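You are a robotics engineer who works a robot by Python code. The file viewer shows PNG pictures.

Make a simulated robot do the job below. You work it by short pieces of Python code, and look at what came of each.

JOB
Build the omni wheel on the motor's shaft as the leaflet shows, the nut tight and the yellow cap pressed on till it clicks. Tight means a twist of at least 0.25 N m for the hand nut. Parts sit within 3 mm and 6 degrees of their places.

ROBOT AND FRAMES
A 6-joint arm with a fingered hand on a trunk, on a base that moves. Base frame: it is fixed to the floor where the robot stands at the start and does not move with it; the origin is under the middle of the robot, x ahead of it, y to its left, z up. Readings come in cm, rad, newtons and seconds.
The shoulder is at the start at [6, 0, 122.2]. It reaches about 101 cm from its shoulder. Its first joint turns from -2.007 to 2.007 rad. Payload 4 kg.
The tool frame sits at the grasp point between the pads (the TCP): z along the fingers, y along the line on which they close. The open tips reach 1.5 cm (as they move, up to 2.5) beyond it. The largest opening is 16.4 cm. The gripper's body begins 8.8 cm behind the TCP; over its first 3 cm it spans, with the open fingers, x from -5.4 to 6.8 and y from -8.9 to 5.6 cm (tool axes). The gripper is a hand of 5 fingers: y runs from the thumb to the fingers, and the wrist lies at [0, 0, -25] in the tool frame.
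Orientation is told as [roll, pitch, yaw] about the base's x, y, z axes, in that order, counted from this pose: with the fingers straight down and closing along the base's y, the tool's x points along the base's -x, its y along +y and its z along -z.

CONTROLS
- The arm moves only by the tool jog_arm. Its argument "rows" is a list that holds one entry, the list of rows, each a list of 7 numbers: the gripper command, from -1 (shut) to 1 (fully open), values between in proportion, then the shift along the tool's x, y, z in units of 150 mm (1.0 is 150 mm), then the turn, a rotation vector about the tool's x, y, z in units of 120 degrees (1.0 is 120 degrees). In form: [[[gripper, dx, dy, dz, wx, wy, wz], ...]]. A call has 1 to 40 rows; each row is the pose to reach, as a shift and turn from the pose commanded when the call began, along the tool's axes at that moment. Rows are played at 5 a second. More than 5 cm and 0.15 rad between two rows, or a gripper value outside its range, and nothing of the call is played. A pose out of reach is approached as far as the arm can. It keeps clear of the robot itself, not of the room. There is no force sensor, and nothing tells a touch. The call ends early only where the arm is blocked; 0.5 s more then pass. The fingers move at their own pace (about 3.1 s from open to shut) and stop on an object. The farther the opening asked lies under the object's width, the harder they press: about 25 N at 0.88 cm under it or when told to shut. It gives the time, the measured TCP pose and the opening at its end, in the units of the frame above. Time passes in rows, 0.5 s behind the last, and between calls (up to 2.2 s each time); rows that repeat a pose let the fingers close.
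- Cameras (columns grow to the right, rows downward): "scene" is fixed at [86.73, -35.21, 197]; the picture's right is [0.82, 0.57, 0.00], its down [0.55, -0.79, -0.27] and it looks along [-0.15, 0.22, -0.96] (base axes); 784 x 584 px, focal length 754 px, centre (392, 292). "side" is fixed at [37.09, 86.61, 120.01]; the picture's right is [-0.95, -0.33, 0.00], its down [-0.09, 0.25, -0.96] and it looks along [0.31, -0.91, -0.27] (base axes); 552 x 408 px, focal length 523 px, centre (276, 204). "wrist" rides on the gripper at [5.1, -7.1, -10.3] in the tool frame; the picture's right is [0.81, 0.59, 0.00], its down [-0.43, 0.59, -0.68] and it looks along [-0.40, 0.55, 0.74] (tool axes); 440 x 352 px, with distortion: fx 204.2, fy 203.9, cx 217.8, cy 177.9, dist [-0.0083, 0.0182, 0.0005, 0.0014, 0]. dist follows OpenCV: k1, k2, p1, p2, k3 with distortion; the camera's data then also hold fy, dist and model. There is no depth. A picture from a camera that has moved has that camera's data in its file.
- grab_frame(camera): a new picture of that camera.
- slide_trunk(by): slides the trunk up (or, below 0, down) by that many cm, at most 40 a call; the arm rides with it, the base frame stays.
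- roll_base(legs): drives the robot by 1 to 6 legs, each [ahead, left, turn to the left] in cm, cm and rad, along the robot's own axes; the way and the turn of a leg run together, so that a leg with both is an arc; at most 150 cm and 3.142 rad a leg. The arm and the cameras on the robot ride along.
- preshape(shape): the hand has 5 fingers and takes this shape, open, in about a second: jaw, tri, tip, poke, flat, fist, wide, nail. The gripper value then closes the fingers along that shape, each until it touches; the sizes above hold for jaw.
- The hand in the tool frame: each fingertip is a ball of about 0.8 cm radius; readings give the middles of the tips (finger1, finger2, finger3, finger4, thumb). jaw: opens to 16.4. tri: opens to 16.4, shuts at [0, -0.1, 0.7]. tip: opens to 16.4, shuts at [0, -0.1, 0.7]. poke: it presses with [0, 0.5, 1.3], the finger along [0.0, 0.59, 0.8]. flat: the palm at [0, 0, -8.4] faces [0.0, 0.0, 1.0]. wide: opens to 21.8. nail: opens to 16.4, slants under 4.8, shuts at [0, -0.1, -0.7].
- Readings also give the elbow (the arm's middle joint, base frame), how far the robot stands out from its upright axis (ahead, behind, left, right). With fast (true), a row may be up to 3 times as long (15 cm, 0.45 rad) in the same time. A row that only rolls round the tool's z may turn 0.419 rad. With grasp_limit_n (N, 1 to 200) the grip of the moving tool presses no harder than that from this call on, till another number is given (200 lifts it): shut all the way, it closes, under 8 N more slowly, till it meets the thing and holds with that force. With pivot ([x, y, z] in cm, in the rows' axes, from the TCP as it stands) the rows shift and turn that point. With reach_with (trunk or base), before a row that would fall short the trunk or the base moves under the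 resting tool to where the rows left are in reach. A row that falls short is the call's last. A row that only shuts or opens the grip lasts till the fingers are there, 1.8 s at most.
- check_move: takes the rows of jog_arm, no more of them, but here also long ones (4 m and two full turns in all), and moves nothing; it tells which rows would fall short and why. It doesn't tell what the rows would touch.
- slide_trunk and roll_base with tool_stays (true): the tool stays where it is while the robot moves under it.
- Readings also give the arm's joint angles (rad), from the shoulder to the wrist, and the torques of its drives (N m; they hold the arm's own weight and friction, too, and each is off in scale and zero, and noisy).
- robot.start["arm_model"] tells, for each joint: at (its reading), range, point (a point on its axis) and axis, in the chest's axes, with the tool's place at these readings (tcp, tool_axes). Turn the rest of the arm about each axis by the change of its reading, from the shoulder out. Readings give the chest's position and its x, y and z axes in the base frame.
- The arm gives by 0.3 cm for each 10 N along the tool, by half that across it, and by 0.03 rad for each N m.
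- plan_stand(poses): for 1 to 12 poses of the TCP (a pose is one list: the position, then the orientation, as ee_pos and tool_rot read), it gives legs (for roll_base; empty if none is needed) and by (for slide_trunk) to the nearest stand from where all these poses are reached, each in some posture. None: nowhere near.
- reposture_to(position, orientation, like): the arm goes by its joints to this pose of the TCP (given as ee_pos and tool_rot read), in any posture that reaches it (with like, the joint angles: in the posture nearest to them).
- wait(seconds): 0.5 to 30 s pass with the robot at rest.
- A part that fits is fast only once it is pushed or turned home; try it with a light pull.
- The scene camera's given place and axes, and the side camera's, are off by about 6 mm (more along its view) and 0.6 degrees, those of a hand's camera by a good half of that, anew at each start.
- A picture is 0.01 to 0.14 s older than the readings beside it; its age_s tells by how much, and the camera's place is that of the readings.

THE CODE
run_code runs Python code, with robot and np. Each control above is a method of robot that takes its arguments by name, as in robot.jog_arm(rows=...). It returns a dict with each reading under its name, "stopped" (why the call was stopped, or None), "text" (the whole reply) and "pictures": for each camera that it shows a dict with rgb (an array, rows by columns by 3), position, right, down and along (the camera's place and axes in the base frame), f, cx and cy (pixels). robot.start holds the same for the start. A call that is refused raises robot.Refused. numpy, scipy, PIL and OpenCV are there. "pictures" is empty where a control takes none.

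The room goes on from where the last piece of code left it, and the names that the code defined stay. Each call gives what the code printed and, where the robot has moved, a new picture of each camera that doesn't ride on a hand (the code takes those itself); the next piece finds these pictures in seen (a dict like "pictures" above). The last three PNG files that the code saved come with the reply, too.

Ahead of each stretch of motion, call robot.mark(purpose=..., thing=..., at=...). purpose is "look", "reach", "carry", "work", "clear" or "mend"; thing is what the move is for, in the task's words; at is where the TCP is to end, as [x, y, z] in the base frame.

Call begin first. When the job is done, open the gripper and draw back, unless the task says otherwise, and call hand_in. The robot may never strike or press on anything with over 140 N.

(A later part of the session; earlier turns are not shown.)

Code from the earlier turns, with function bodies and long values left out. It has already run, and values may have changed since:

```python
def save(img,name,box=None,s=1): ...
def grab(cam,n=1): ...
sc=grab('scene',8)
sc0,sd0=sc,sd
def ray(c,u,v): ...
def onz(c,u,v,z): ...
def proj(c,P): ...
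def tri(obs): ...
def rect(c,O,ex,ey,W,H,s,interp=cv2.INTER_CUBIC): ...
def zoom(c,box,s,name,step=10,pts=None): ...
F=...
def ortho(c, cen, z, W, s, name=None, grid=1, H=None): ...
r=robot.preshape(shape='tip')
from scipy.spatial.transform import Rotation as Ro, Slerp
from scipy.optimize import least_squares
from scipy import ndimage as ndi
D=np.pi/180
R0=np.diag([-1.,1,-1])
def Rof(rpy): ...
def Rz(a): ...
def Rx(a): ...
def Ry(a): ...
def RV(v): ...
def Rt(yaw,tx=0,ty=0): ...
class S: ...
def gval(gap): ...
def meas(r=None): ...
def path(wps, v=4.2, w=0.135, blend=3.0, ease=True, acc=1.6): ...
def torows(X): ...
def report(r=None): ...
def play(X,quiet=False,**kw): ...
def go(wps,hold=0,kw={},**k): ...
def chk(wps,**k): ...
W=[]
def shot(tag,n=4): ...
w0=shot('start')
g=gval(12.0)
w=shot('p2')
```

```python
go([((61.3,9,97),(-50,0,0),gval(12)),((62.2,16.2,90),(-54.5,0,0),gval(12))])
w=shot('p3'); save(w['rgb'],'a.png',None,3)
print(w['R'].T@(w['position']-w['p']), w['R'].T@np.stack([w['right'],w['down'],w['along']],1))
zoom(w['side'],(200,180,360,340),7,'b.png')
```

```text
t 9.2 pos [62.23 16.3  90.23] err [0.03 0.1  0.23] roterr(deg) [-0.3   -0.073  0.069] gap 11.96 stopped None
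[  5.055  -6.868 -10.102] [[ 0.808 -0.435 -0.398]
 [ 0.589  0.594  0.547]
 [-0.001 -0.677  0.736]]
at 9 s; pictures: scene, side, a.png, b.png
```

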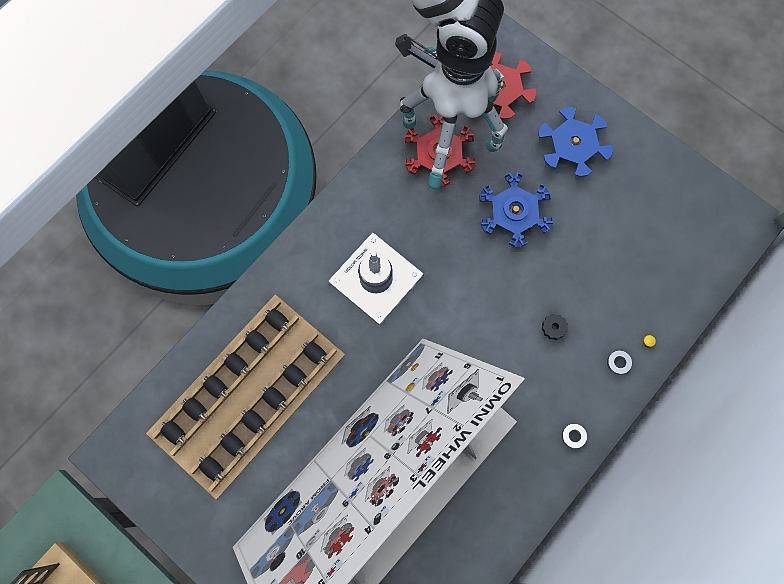

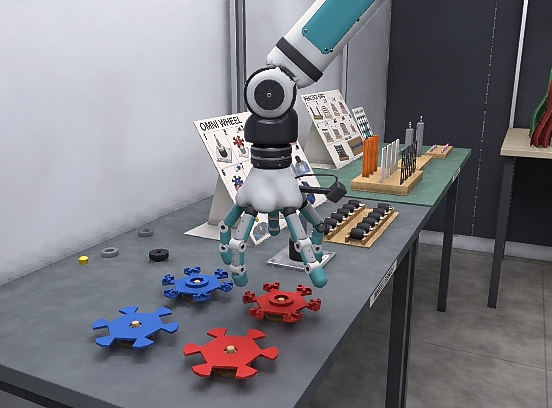

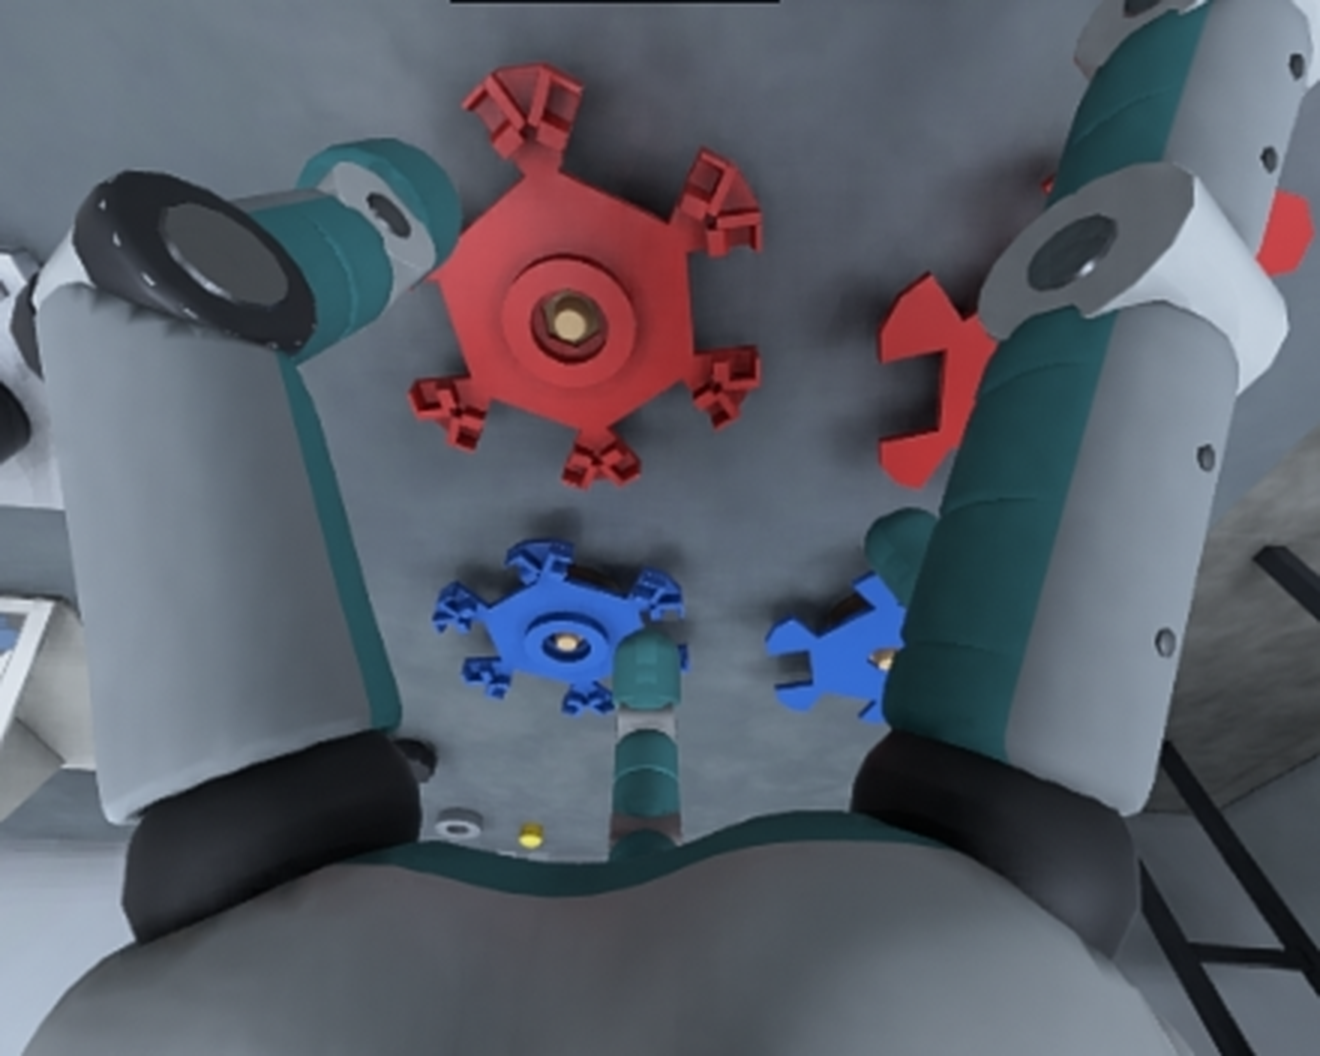

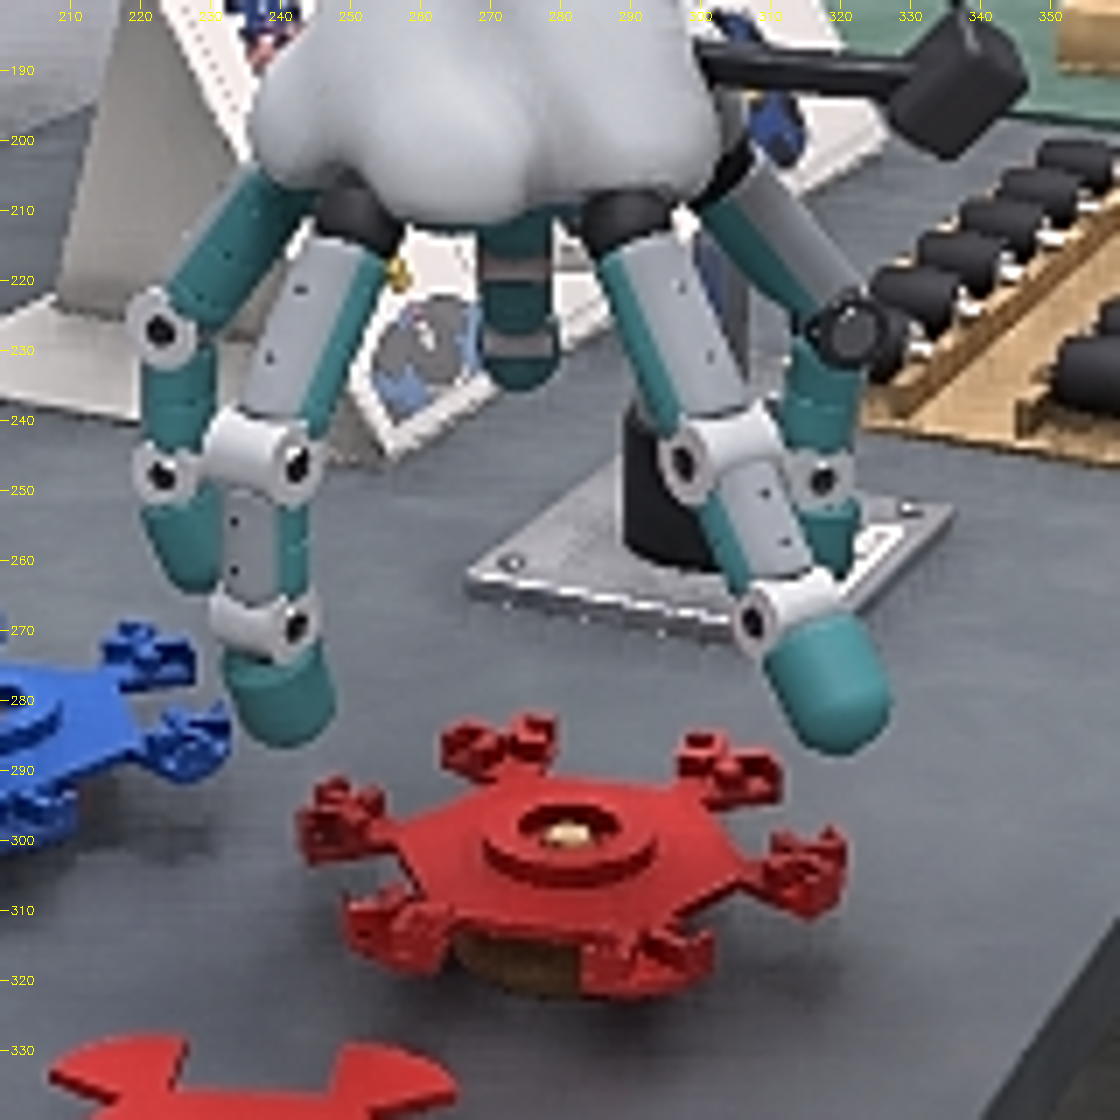

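```python
for w in W:
    Rc=Rt(*w['co']); print(w['tag'],Rc.T@(w['position']-w['cp']), (Rc.T@np.stack([w['right'],w['down'],w['along']],1)).ravel())
zoom(W[3],(130,15,265,170),8,'a.png')
zoom(W[3],(135,165,320,295),8,'b.png')
zoom(W[0],(140,140,280,270),9,'c.png')
```

```text
start [  4.98  -6.96 -10.25] [ 0.809 -0.432 -0.397  0.587  0.595  0.548 -0.001 -0.677  0.736]
p1 [  5.123  -7.016 -10.32 ] [ 0.81  -0.43  -0.399  0.586  0.595  0.55   0.001 -0.679  0.734]
p2 [  5.158  -7.209 -10.41 ] [ 0.812 -0.428 -0.397  0.584  0.597  0.551  0.001 -0.679  0.734]
p3 [  5.162  -6.771 -10.32 ] [ 0.809 -0.43  -0.401  0.589  0.596  0.546  0.004 -0.678  0.735]
at 9 s; pictures: a.png, b.png, c.png
```

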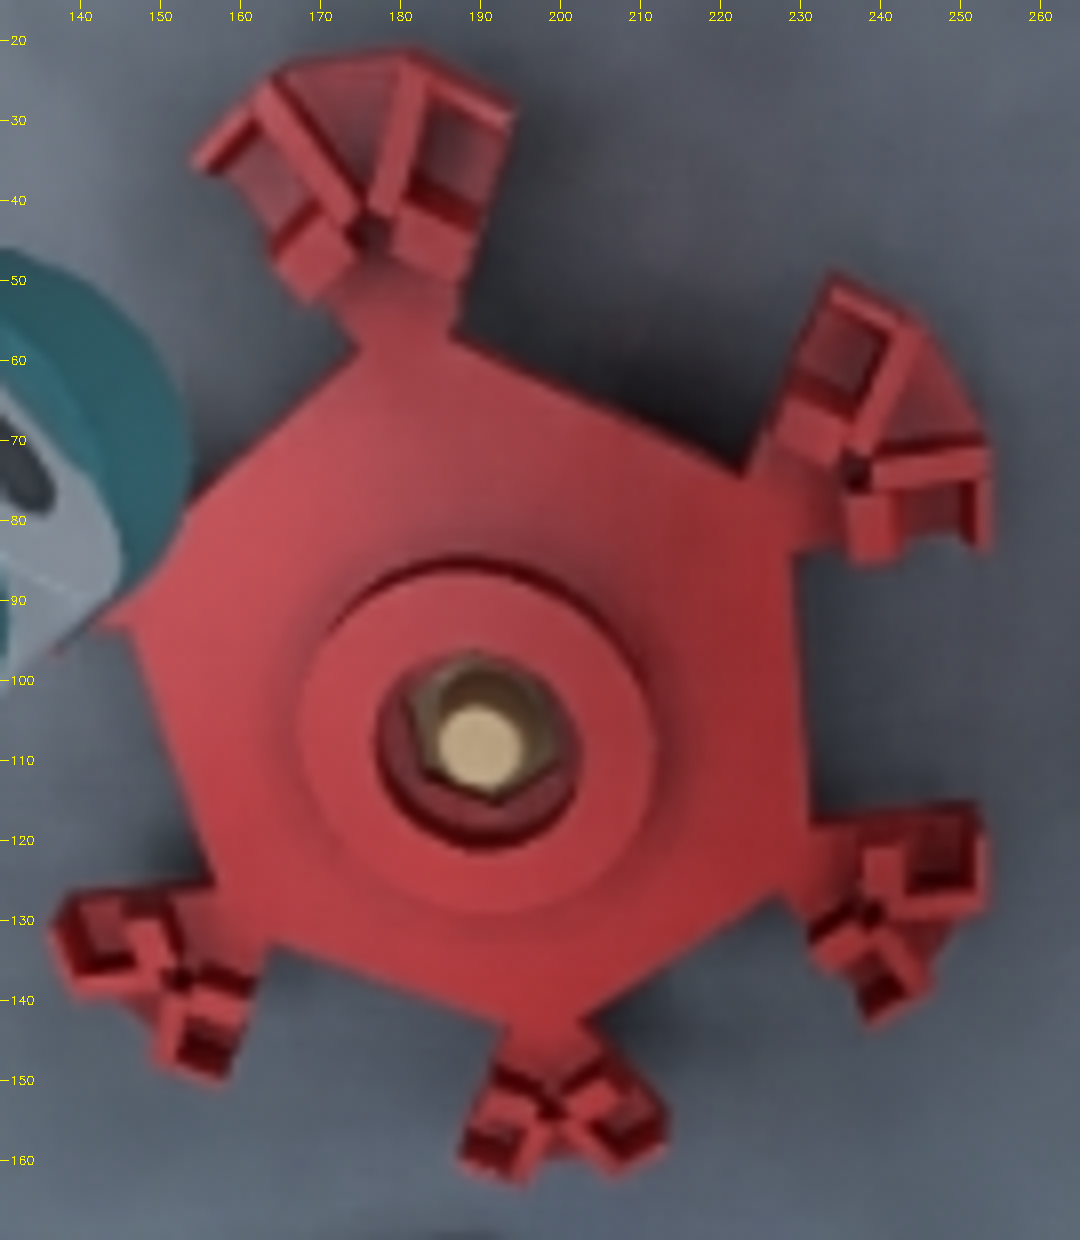

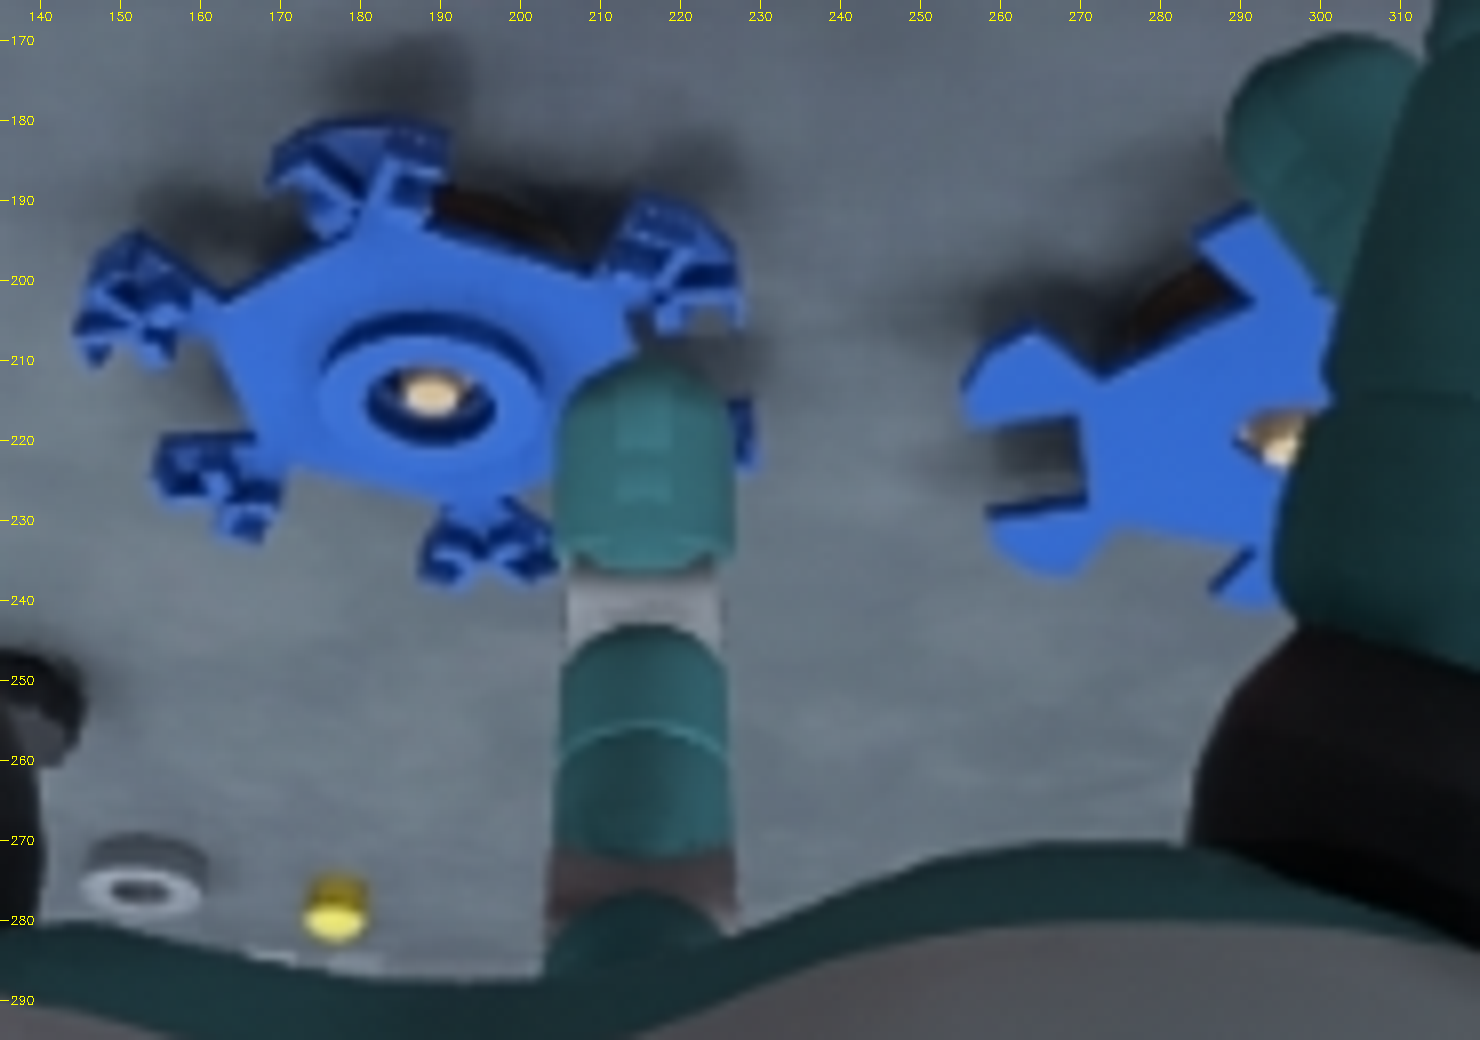

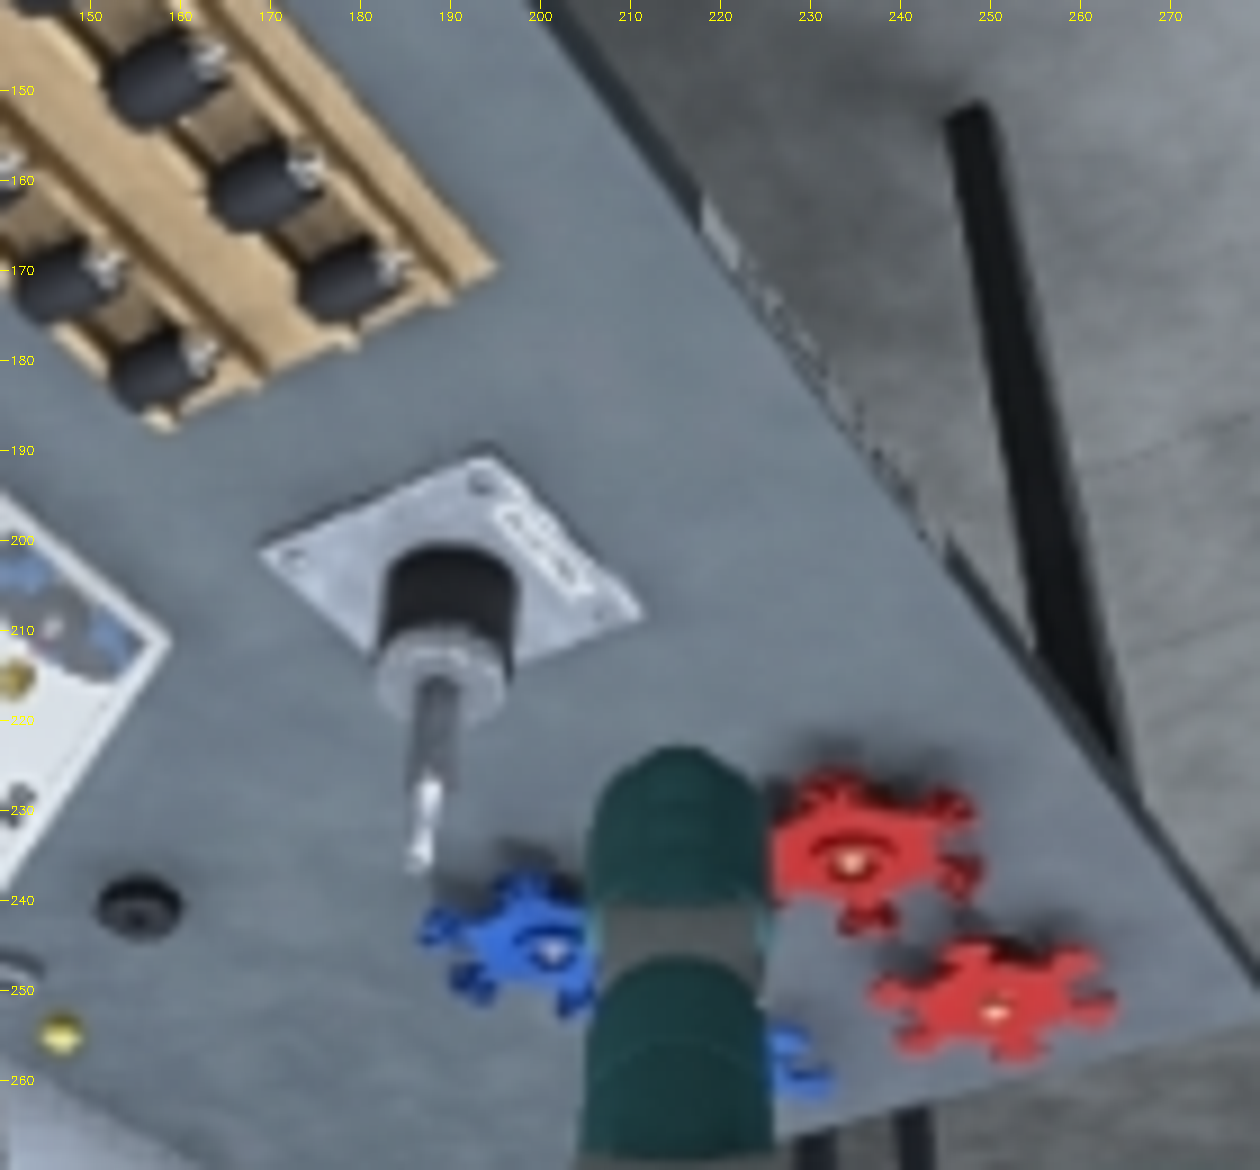

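```python
OBS=[]
def ob(cam,name,u,v,s=0.5): OBS.append((cam,name,u,v,s))
for k,(a,b) in F.items(): ob('scene',k,*a); ob('side',k,*b)
for k,(a,b) in {'mA':((372.8,232.2),(317.8,271)),'mB':((423.8,273.9),(266.3,262.3)),'mD':((328.5,281),(336.5,252)),'top':((373.8,253.3),(303,197.8)),
  'sA':((373.4,240.1),(314.6,266.3)),'sB':((414.5,274.4),(273.2,260.0)),'sD':((337.2,280.0),(329.8,252.2)),
  'rkNL':((130+583/4,220+297/4),(369.3,247.0)),'rkNR':((130+63/4,220+853/4),(399.3,212.5))}.items():
    ob('scene',k,*a); ob('side',k,*b)
ob('scene','mC',379.5,324.5); ob('scene','sC',378.6,314.6); ob('scene','rkFL',130+861/4,220+538/4); ob('scene','rkFR',130+345/4,220+1116/4,1)
def z2(x,y,box,s): return box[0]+x/s, box[1]+y/s
for k,p in {'mD':(271,68),'mA':(929,377),'mB':(620,873),'mC':(69,675),'sD':(316,178),'sA':(837,417),'sB':(591,821),'sC':(141,655),'top':(453,1053)}.items(): ob(2,k,*z2(*p,(160,65),9),0.35)
for k,p in {'mD':(533,101),'mA':(905,397),'mC':(86,418),'sD':(528,180),'sA':(826,407),'sC':(166,425),'top':(620,1052)}.items(): ob(1,k,*z2(*p,(215,165),11))
ob(1,'rkNL',779/3,398/3); ob(1,'rkFL',607/3,550/3,1); ob(2,'rkFL',370/3,348/3,.7)
ob(2,'pegBL',886/3,636/3,.6); ob(2,'pegRT',1284/3,553/3,.7); ob(2,'w2',470/3,739/3,.7); ob(1,'w2',597/3,829/3,.7)
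ob(3,'pegRL',*z2(481,746,(130,15),8),.3)
for k,p in {'pegBL':(432,396),'pegBT':(1282,449),'w1':(141,891),'cap':(335,921)}.items(): ob(3,k,*z2(*p,(135,165),8))
for k,p in {'rkNL':(499,266),'mD':(487,456),'mA':(646,615),'mC':(258,552),'sC':(292,559),'sD':(482,487),'pegRL':(852,862),'pegRT':(996,1012),'pegBL':(553,951),'nut':(139,914),'cap':(61,1038)}.items(): ob(0,k,*z2(*p,(140,140),9))
Mp=np.array([5.08,-7.06,-10.3]); 
MR=np.mean([w['R'].T@np.stack([w['right'],w['down'],w['along']],1) for w in W],0); U,_,Vt=np.linalg.svd(MR); MR=U@Vt
def Cmat(c):
    U,_,Vt=np.linalg.svd(np.stack([c['right'],c['down'],c['along']],1)); return U@Vt
def setcam(c,p,R):
    c=dict(c); c['position']=p; c['right'],c['down'],c['along']=R.T; return c
def handpose(w):
    R=Cmat(w)@MR.T; return w['position']-R@Mp,R
def wcam(w,m,e=np.zeros(6)):
    p,R=handpose(w); p=p+e[:3]; R=RV(e[3:])@R
    return setcam(w,p+R@(Mp+m[:3]),R@RV(m[3:])@MR)
def fcam(c,m): return setcam(c,c['position']+m[:3],RV(m[3:])@Cmat(c))
def runBA(sp=0.05,sr=0.001):
    names=sorted({o[1] for o in OBS}); ws=sorted({o[0] for o in OBS if not isinstance(o[0],str)})
    def cams(x):
        d={'scene':fcam(sc0,x[6:12]),'side':fcam(sd0,x[12:18])}
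        for j,i in enumerate(ws): d[i]=wcam(W[i],x[:6],x[18+6*j:24+6*j])
        return d
    n0=18+6*len(ws); c0=cams(np.zeros(n0)); P0=[]
    for n in names:
        o=[(c0[a],u,v) for a,b,u,v,s in OBS if b==n]
        P0.append(tri(o)[0] if len(o)>1 else onz(*o[0],81.3))
    pri=np.r_[[.25]*3,[.005]*3,[.6]*3,[.008]*3,[.6]*3,[.008]*3,np.tile([sp]*3+[sr]*3,len(ws))]
    def res(x):
        c=cams(x); P=dict(zip(names,x[n0:].reshape(-1,3)))
        r=[(proj(c[a],P[b])-[u,v])/s for a,b,u,v,s in OBS]
        ex=[]
        for grp in (['mA','mB','mC','mD'],['sA','sB','sC','sD'],['pegRL','pegRT','pegBL','pegBT'],['rkNL','rkNR','rkFL','rkFR']):
            zs=np.array([P[k][2] for k in grp]); ex+=list((zs-zs.mean())/0.02)
        return np.r_[np.concatenate(r),x[:n0]/pri,ex]
    o=least_squares(res,np.r_[np.zeros(n0),np.ravel(P0)],loss='soft_l1',x_scale='jac')
    x=o.x; sg=np.sqrt(np.diag(np.linalg.pinv(o.jac.T@o.jac)))
    print('cost',o.cost,len(OBS)); print('mount',x[:3],x[3:6]/D,'sig',sg[:3],sg[3:6]/D); print('scene',x[6:9],x[9:12]/D,'side',x[12:15],x[15:18]/D)
    print(x[18:n0].reshape(-1,6)/[1,1,1,D,D,D])
    P=dict(zip(names,x[n0:].reshape(-1,3)))
    for k,s_ in zip(names,sg[n0:].reshape(-1,3)): print(k,P[k],s_)
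    rr=o.fun[:2*len(OBS)].reshape(-1,2)
    for oo,q in zip(OBS,rr):
        if np.abs(q).max()>1.5: print('res',oo[:2],q*oo[4])
    return x,P
xBA,PT=runBA()
```

```text
cost 83.6293345723648 77
mount [ 0.203  0.135 -0.144] [-0.148  0.028 -0.075] sig [0.227 0.2   0.281] [0.155 0.127 0.142]
scene [ 0.036 -0.112 -0.389] [-0.769 -0.086 -0.182] side [ 0.11  -0.311 -0.541] [ 0.113 -0.093  0.194]
[[-0.01   0.006  0.003  0.012  0.001  0.012]
 [-0.01  -0.046 -0.074 -0.043  0.026 -0.021]
 [ 0.046  0.062  0.013  0.013 -0.01   0.005]
 [-0.016 -0.008  0.039 -0.001 -0.02   0.004]]
cap [106.227   6.115  80.825] [0.194 0.207 0.343]
mA [60.184 -3.489 80.484] [0.191 0.226 0.313]
mB [71.033 -4.649 80.482] [0.179 0.217 0.314]
mC [ 69.903 -15.518  80.485] [0.176 0.209 0.314]
mD [ 59.038 -14.37   80.485] [0.188 0.22  0.313]
nut [92.841 -0.421 81.42 ] [0.176 0.207 0.341]
pegBL [77.521 12.288 82.514] [0.191 0.216 0.315]
pegBT [79.24  28.146 82.508] [0.214 0.246 0.315]
pegRL [61.612 14.067 82.517] [0.197 0.227 0.315]
pegRT [63.303 29.929 82.513] [0.226 0.267 0.315]
rkFL [ 68.122 -22.445  80.079] [0.183 0.218 0.323]
rkFR [ 64.907 -51.17   80.08 ] [0.242 0.286 0.323]
rkNL [ 53.283 -20.809  80.079] [0.199 0.229 0.322]
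rkNR [ 50.069 -49.621  80.08 ] [0.226 0.27  0.323]
sA [61.139 -4.667 80.744] [0.189 0.225 0.314]
sB [69.882 -5.656 80.736] [0.179 0.216 0.314]
sC [ 68.924 -14.365  80.74 ] [0.178 0.21  0.314]
sD [ 60.198 -13.409  80.739] [0.186 0.218 0.314]
top [65.041 -9.509 93.022] [0.182 0.207 0.3  ]
w1 [104.122   0.6    80.731] [0.186 0.205 0.34 ]
w2 [104.136 -13.031  80.757] [0.179 0.206 0.355]
res (1, 'rkFL') [-2.561 -0.416]
res (1, 'w2') [-37.008 -11.089]
res (3, 'pegBT') [0.884 0.171]
at 9 s; pictures: none, as the robot has not moved
```

```python
OBS=[o for o in OBS if o[:2] not in [(1,'w2'),(1,'rkFL')]]
ob(1,'w1',597/3,829/3,.7)
xBA,PT=runBA()
def ballpts(c,P,r,n=24):
    d=P-c['position']; d/=np.linalg.norm(d); a=np.cross(d,[0.3,0.2,1]); a/=np.linalg.norm(a); b=np.cross(d,a)
    t=np.linspace(0,2*np.pi,n,endpoint=False)
    return proj(c,np.vstack([P+r*(np.outer(np.cos(t),a)+np.outer(np.sin(t),b)),P]))
def tipsw(w):
    p,R=handpose(w); return p+w['tips']@R.T
w=W[3]; c=wcam(w,xBA[:6]); print(w['tips'])
zoom(c,(90,30,330,260),5,'a.png',pts=[ballpts(c,P,.8) for P in tipsw(w)])
c=fcam(w['side'],xBA[12:18]); zoom(c,(210,210,340,300),10,'b.png',pts=[ballpts(c,P,.8) for P in tipsw(w)])
c=fcam(w['scene'],xBA[6:12]); zoom(c,(390,80,520,200),10,'c.png',pts=[ballpts(c,P,.8) for P in tipsw(w)])
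```

```text
cost 14.896537703221924 76
mount [ 0.186  0.133 -0.127] [-0.126  0.021 -0.083] sig [0.219 0.2   0.269] [0.152 0.127 0.141]
scene [ 0.021 -0.136 -0.3  ] [-0.792 -0.098 -0.215] side [ 0.133 -0.248 -0.524] [ 0.112 -0.068  0.178]
[[-0.011  0.003  0.002  0.01   0.003  0.008]
 [-0.007 -0.035 -0.088 -0.042  0.022 -0.004]
 [ 0.04   0.051  0.015  0.013 -0.008 -0.003]
 [-0.015 -0.008  0.042 -0.001 -0.022  0.001]]
cap [106.28    6.081  80.78 ] [0.19  0.203 0.332]
mA [60.187 -3.518 80.461] [0.189 0.222 0.301]
mB [71.042 -4.68  80.458] [0.177 0.212 0.302]
mC [ 69.907 -15.551  80.462] [0.174 0.205 0.302]
mD [ 59.041 -14.402  80.462] [0.185 0.216 0.302]
nut [92.876 -0.456 81.377] [0.174 0.203 0.33 ]
pegBL [77.547 12.267 82.478] [0.189 0.211 0.303]
pegBT [79.274 28.138 82.471] [0.212 0.239 0.303]
pegRL [61.626 14.045 82.48 ] [0.195 0.221 0.303]
pegRT [63.325 29.922 82.476] [0.225 0.26  0.303]
rkFL [ 68.135 -22.508  80.06 ] [0.179 0.214 0.311]
rkFR [ 64.887 -51.243  80.061] [0.238 0.28  0.312]
rkNL [ 53.282 -20.839  80.061] [0.195 0.225 0.311]
rkNR [ 50.04  -49.683  80.062] [0.22  0.266 0.312]
sA [61.141 -4.697 80.721] [0.187 0.22  0.302]
sB [69.89  -5.689 80.713] [0.177 0.212 0.302]
sC [ 68.928 -14.398  80.718] [0.175 0.206 0.302]
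sD [ 60.2   -13.441  80.717] [0.183 0.214 0.302]
top [65.043 -9.537 93.004] [0.179 0.203 0.289]
w1 [104.175   0.557  80.701] [0.181 0.199 0.328]
w2 [104.193 -13.107  80.665] [0.174 0.2   0.342]
res (3, 'pegBT') [0.871 0.213]
[[ 11.01  -3.53  -0.8 ]
 [  4.04   5.45   0.74]
 [ -4.     5.54   0.59]
 [-10.86  -3.48  -0.74]
 [  0.    -6.87   0.75]]
at 9 s; pictures: a.png, b.png, c.png
```

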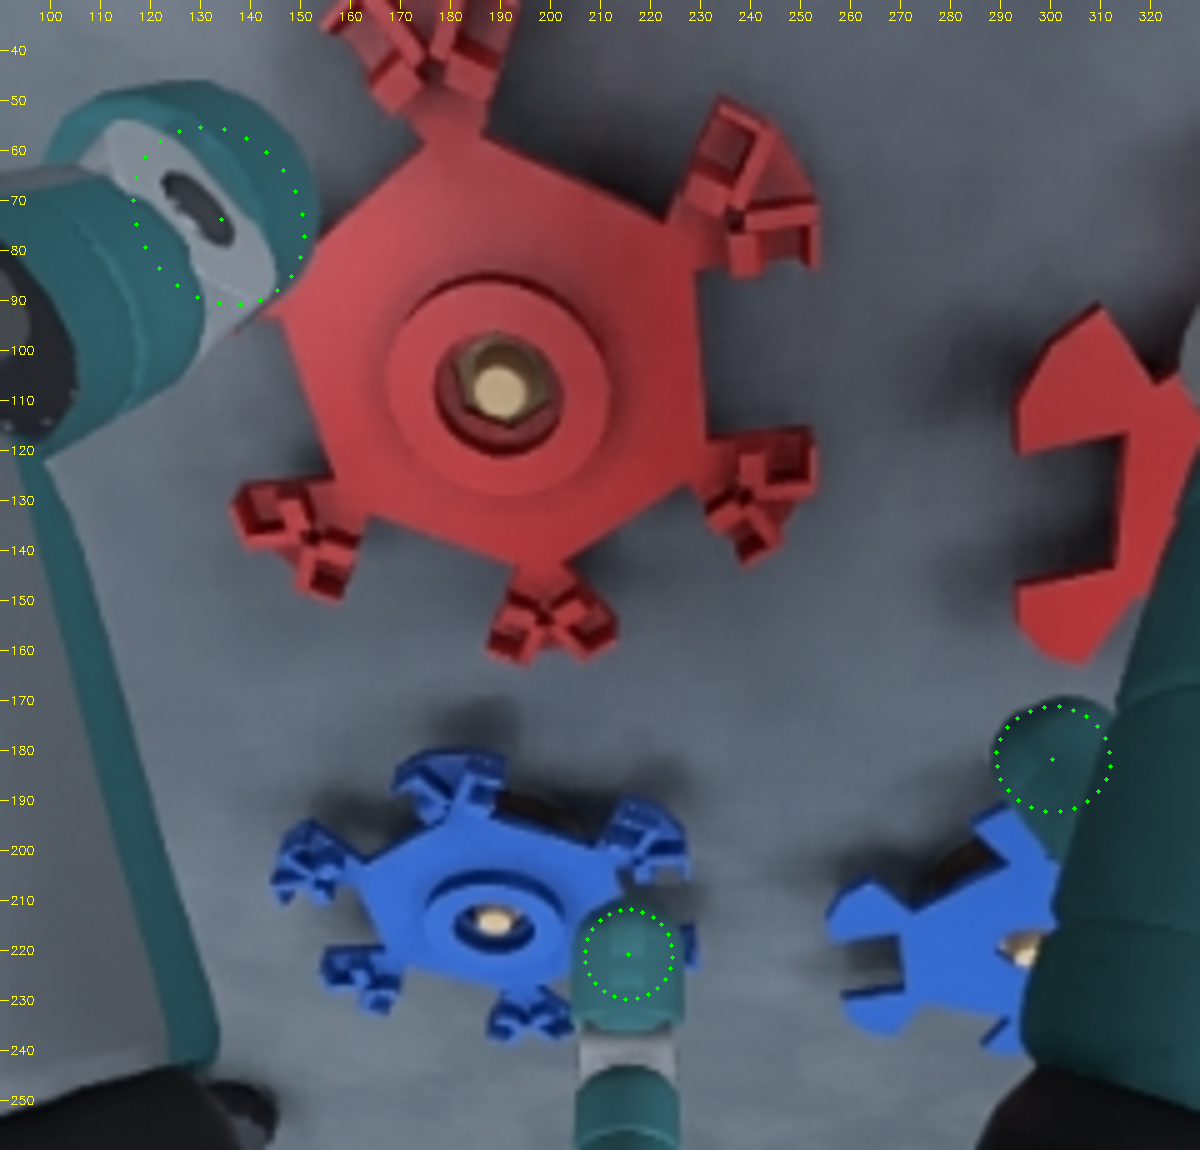

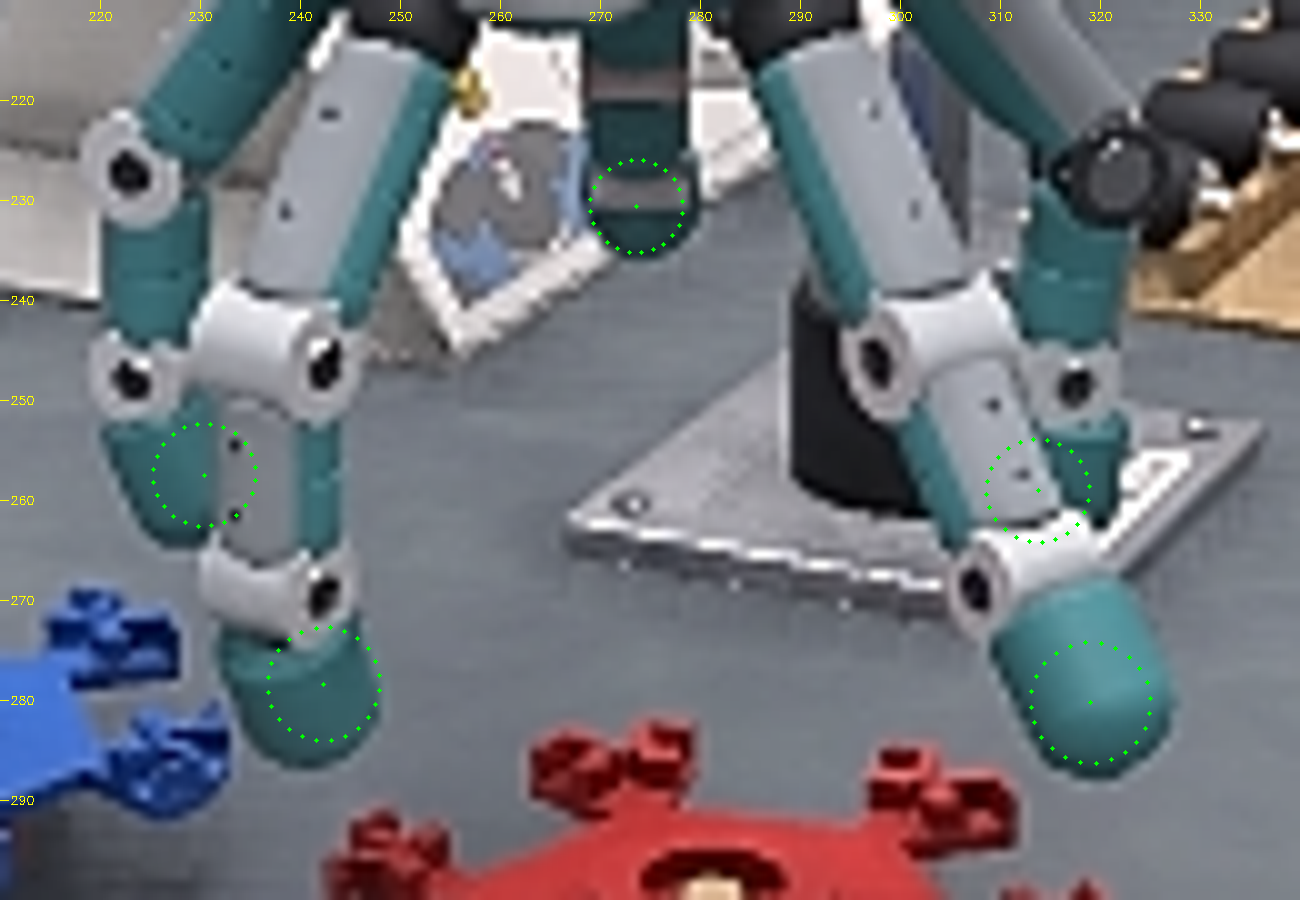

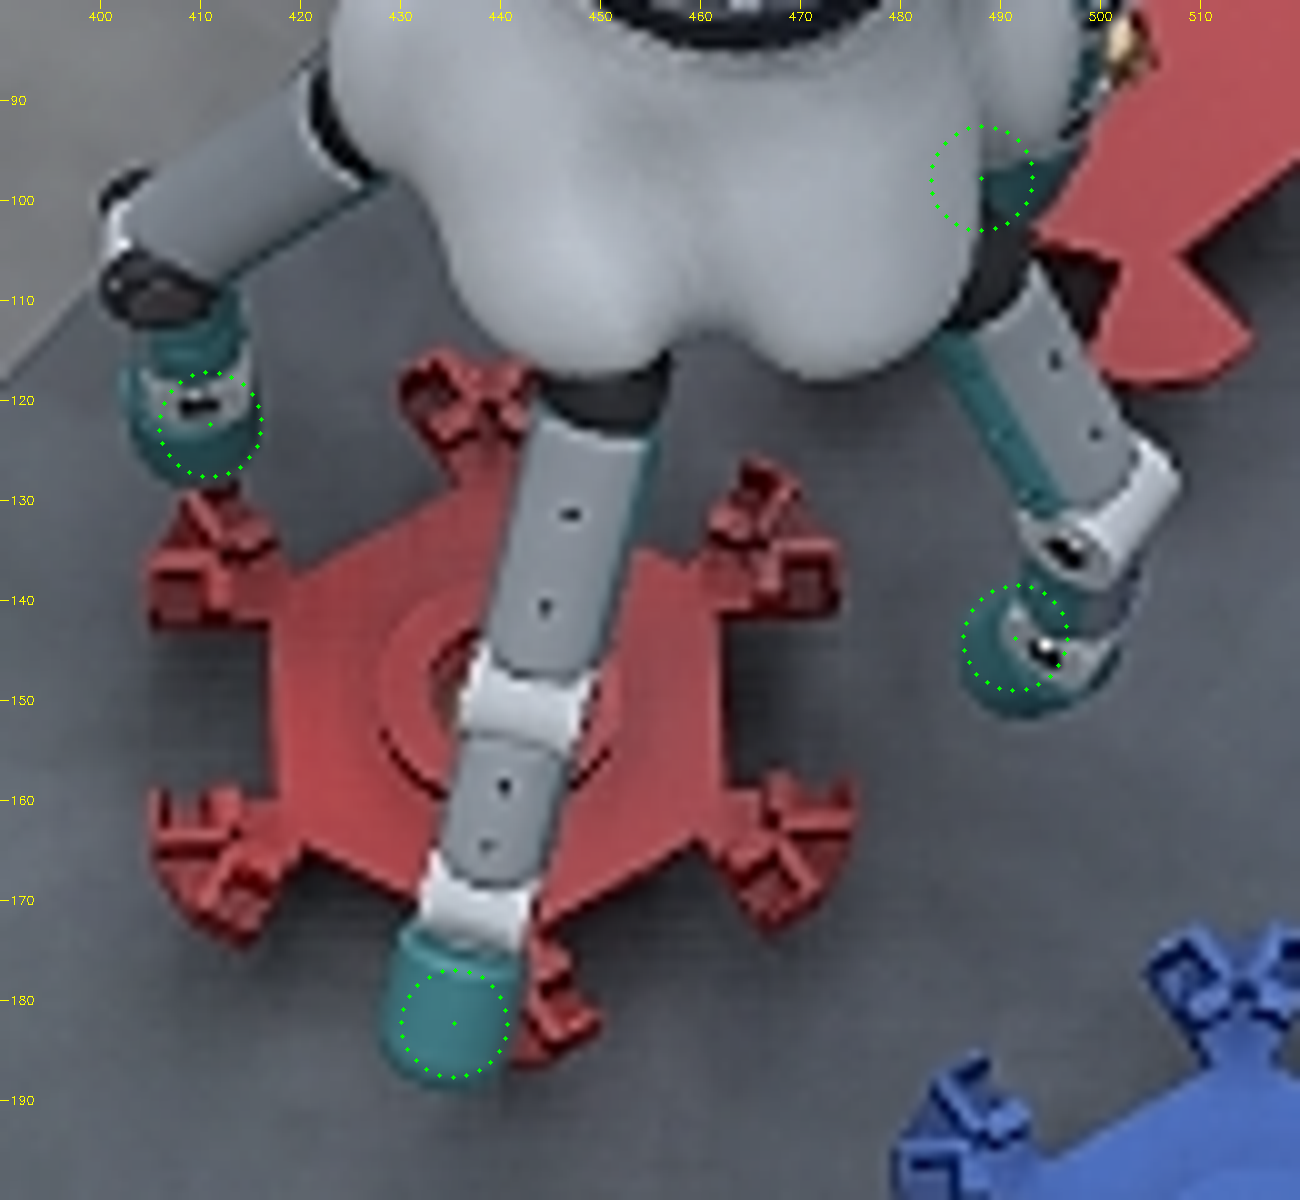

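```python
CAL={'w':xBA[:6].copy(),'sc':xBA[6:12].copy(),'sd':xBA[12:18].copy()}
def cw(w): return wcam(w,CAL['w'])
def csc(c): return fcam(c,CAL['sc'])
def csd(c): return fcam(c,CAL['sd'])
def feat(c,kind):
    a=c['rgb'].astype(np.float32)
    if kind=='red': return (a[...,0]-(a[...,1]+a[...,2])/2)/(a.sum(2)/3+25)*100
    if kind=='blue': return (a[...,2]-(a[...,1]+a[...,0])/2)/(a.sum(2)/3+25)*100
    if kind=='yellow': return ((a[...,1]+a[...,0])/2-a[...,2])/(a.sum(2)/3+25)*100
    if kind=='dark': return -np.log(a.mean(2)+12)*100
    if kind=='bright': return np.log(a.mean(2)+12)*100
def edges(c,Fi,P,N,k,thr):
    # P 3D points, N 3D tangents+outward as (T,Nout); finds the falling edge of Fi going outward
    T,No=N; uv=proj(c,P); t=proj(c,P+T*0.01)-uv; t/=np.linalg.norm(t,axis=1,keepdims=True)+1e-12
    n=np.stack([-t[:,1],t[:,0]],1); o=proj(c,P+No*0.01)-uv; n*=np.sign((n*o).sum(1))[:,None]
    s=np.arange(-k-1,k+1.01,0.25); Q=uv[:,None]+s[None,:,None]*n[:,None]
    pr=ndi.map_coordinates(Fi,[Q[...,1]-.5,Q[...,0]-.5],order=1,mode='nearest')
    g=ndi.gaussian_filter1d(pr,2.5,axis=1,order=1)*-4
    gi=g[:,4:-4]; j=gi.argmax(1)+4; ii=np.arange(len(j))
    a,b,cc=g[ii,j-1],g[ii,j],g[ii,j+1]; off=s[j]+0.25*np.clip(0.5*(a-cc)/(a-2*b+cc-1e-9),-1,1)
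    H,Wd=Fi.shape
    ok=(b>thr)&(j>4)&(j<len(s)-5)&(uv[:,0]>2)&(uv[:,0]<Wd-2)&(uv[:,1]>3)&(uv[:,1]<H-2)
    return uv+off[:,None]*n,n,ok
def efit(model,x0,views,pri,ks=(5,3,1.5),verbose=True,fs=0.4):
    # model(x,cam)->P,T,No ; views: list of (cam,featureimage,threshold,weight)
    x=np.array(x0,float); x0=x.copy(); pri=np.array(pri,float)
    for k in ks:
        E=[]
        for c,Fi,thr,wt in views:
            P,T,No=model(x,c); E.append(edges(c,Fi,P,(T,No),k if 'dist' in c else min(k,3),thr))
        def res(y):
            return np.concatenate([wt*(((proj(c,model(y,c)[0])-q)*n).sum(1))[ok] for (c,Fi,thr,wt),(q,n,ok) in zip(views,E)]+[(y-x0)/pri*0.4])
        o=least_squares(res,x,loss='cauchy',f_scale=fs*max(1,k/2),x_scale=pri); x=o.x
    if verbose: print('fit',x,'n',[int(e[2].sum()) for e in E],'medres',np.median(np.abs(o.fun)).round(3))
    return x,E
PG={'a':3.75,'h':1.6,'R':6.3,'t':0.35}
def plate_local(a,h,R,cover):
    P=[];T=[];N=[]
    for k in range(6):
        th=(30+60*k)*D; e=np.array([np.cos(th),np.sin(th),0]); t=np.array([-e[1],e[0],0])
        for s in np.linspace(-.85,.85,11): P.append(a*e+s*h*t);T.append(t);N.append(e)
        for sg in(-1,1):
            for q in (np.linspace(.25,2.05,7) if cover else [.2,.35]): P.append((a+q)*e+sg*h*t);T.append(e);N.append(-sg*t)
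        if cover:
            for d in np.linspace(-11,11,8):
                u=(60*k+d)*D; e2=np.array([np.cos(u),np.sin(u),0]); P.append(R*e2);T.append([-e2[1],e2[0],0]);N.append(e2)
    return np.array(P),np.array(T),np.array(N)
def plate_model(cover,geo=False):
    def m(x,c):  # x,y,ztop,yaw(deg; direction of an arm),rx,ry[,a,h,R,t]
        a,h,R,t=x[6:10] if geo else (PG['a'],PG['h'],PG['R'],PG['t'])
        P,T,N=plate_local(a,h,R,cover); Rm=RV([x[4]*D,x[5]*D,0])@Rz(x[3]*D)
        P=P@Rm.T+x[:3];T=T@Rm.T;N=N@Rm.T
        face=((c['position']-P)*N).sum(1)>0
        return P-face[:,None]*t*Rm[:,2],T,N
    return m
def vw(c,kind,thr=8,wt=1): return (c,feat(c,kind),thr,wt)
SC0=csc(sc0);SD0=csd(sd0)
PL={}
for k,pg,col,cov,yw in [('RT','pegRT','red',1,16),('BT','pegBT','blue',1,13),('RL','pegRL','red',0,6),('BL','pegBL','blue',0,4)]:
    vs=[vw(SC0,col),vw(SD0,col),vw(cw(W[3]),col)]
    x,E=efit(plate_model(cov,True),[*PT[pg][:2],82.0,yw,0,0,3.75,1.6,6.3,.35],vs,[1,1,1,10,.01,.01,.3,.3,.3,.2]); PL[k]=x
    if k=='RL': zoom(vs[2][0],(130,15,265,170),7,'a.png',pts=proj(vs[2][0],plate_model(cov,True)(x,vs[2][0])[0]))
    if k=='RT': zoom(vs[1][0],(175,320,285,385),10,'b.png',pts=proj(vs[1][0],plate_model(cov,True)(x,vs[1][0])[0]))
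ortho(cw(W[3]),PL['RL'][:2],PL['RL'][2]+.6,14,80,'c.png')
```

```text
fit [63.356 29.966 81.943 13.831  0.001  0.001  3.835  1.528  6.347  0.157] n [197, 184, 57] medres 0.27
fit [79.286 28.212 81.975 13.7    0.001  0.001  3.857  1.504  6.358  0.192] n [188, 182, 93] medres 0.223
fit [61.661 14.048 81.999  5.84   0.001  0.     3.768  1.574  6.3    0.266] n [87, 80, 87] medres 0.263
fit [77.542 12.288 81.959  5.669 -0.001 -0.     3.852  1.511  6.3    0.188] n [88, 81, 70] medres 0.19
at 9 s; pictures: b.png, a.png, c.png
```

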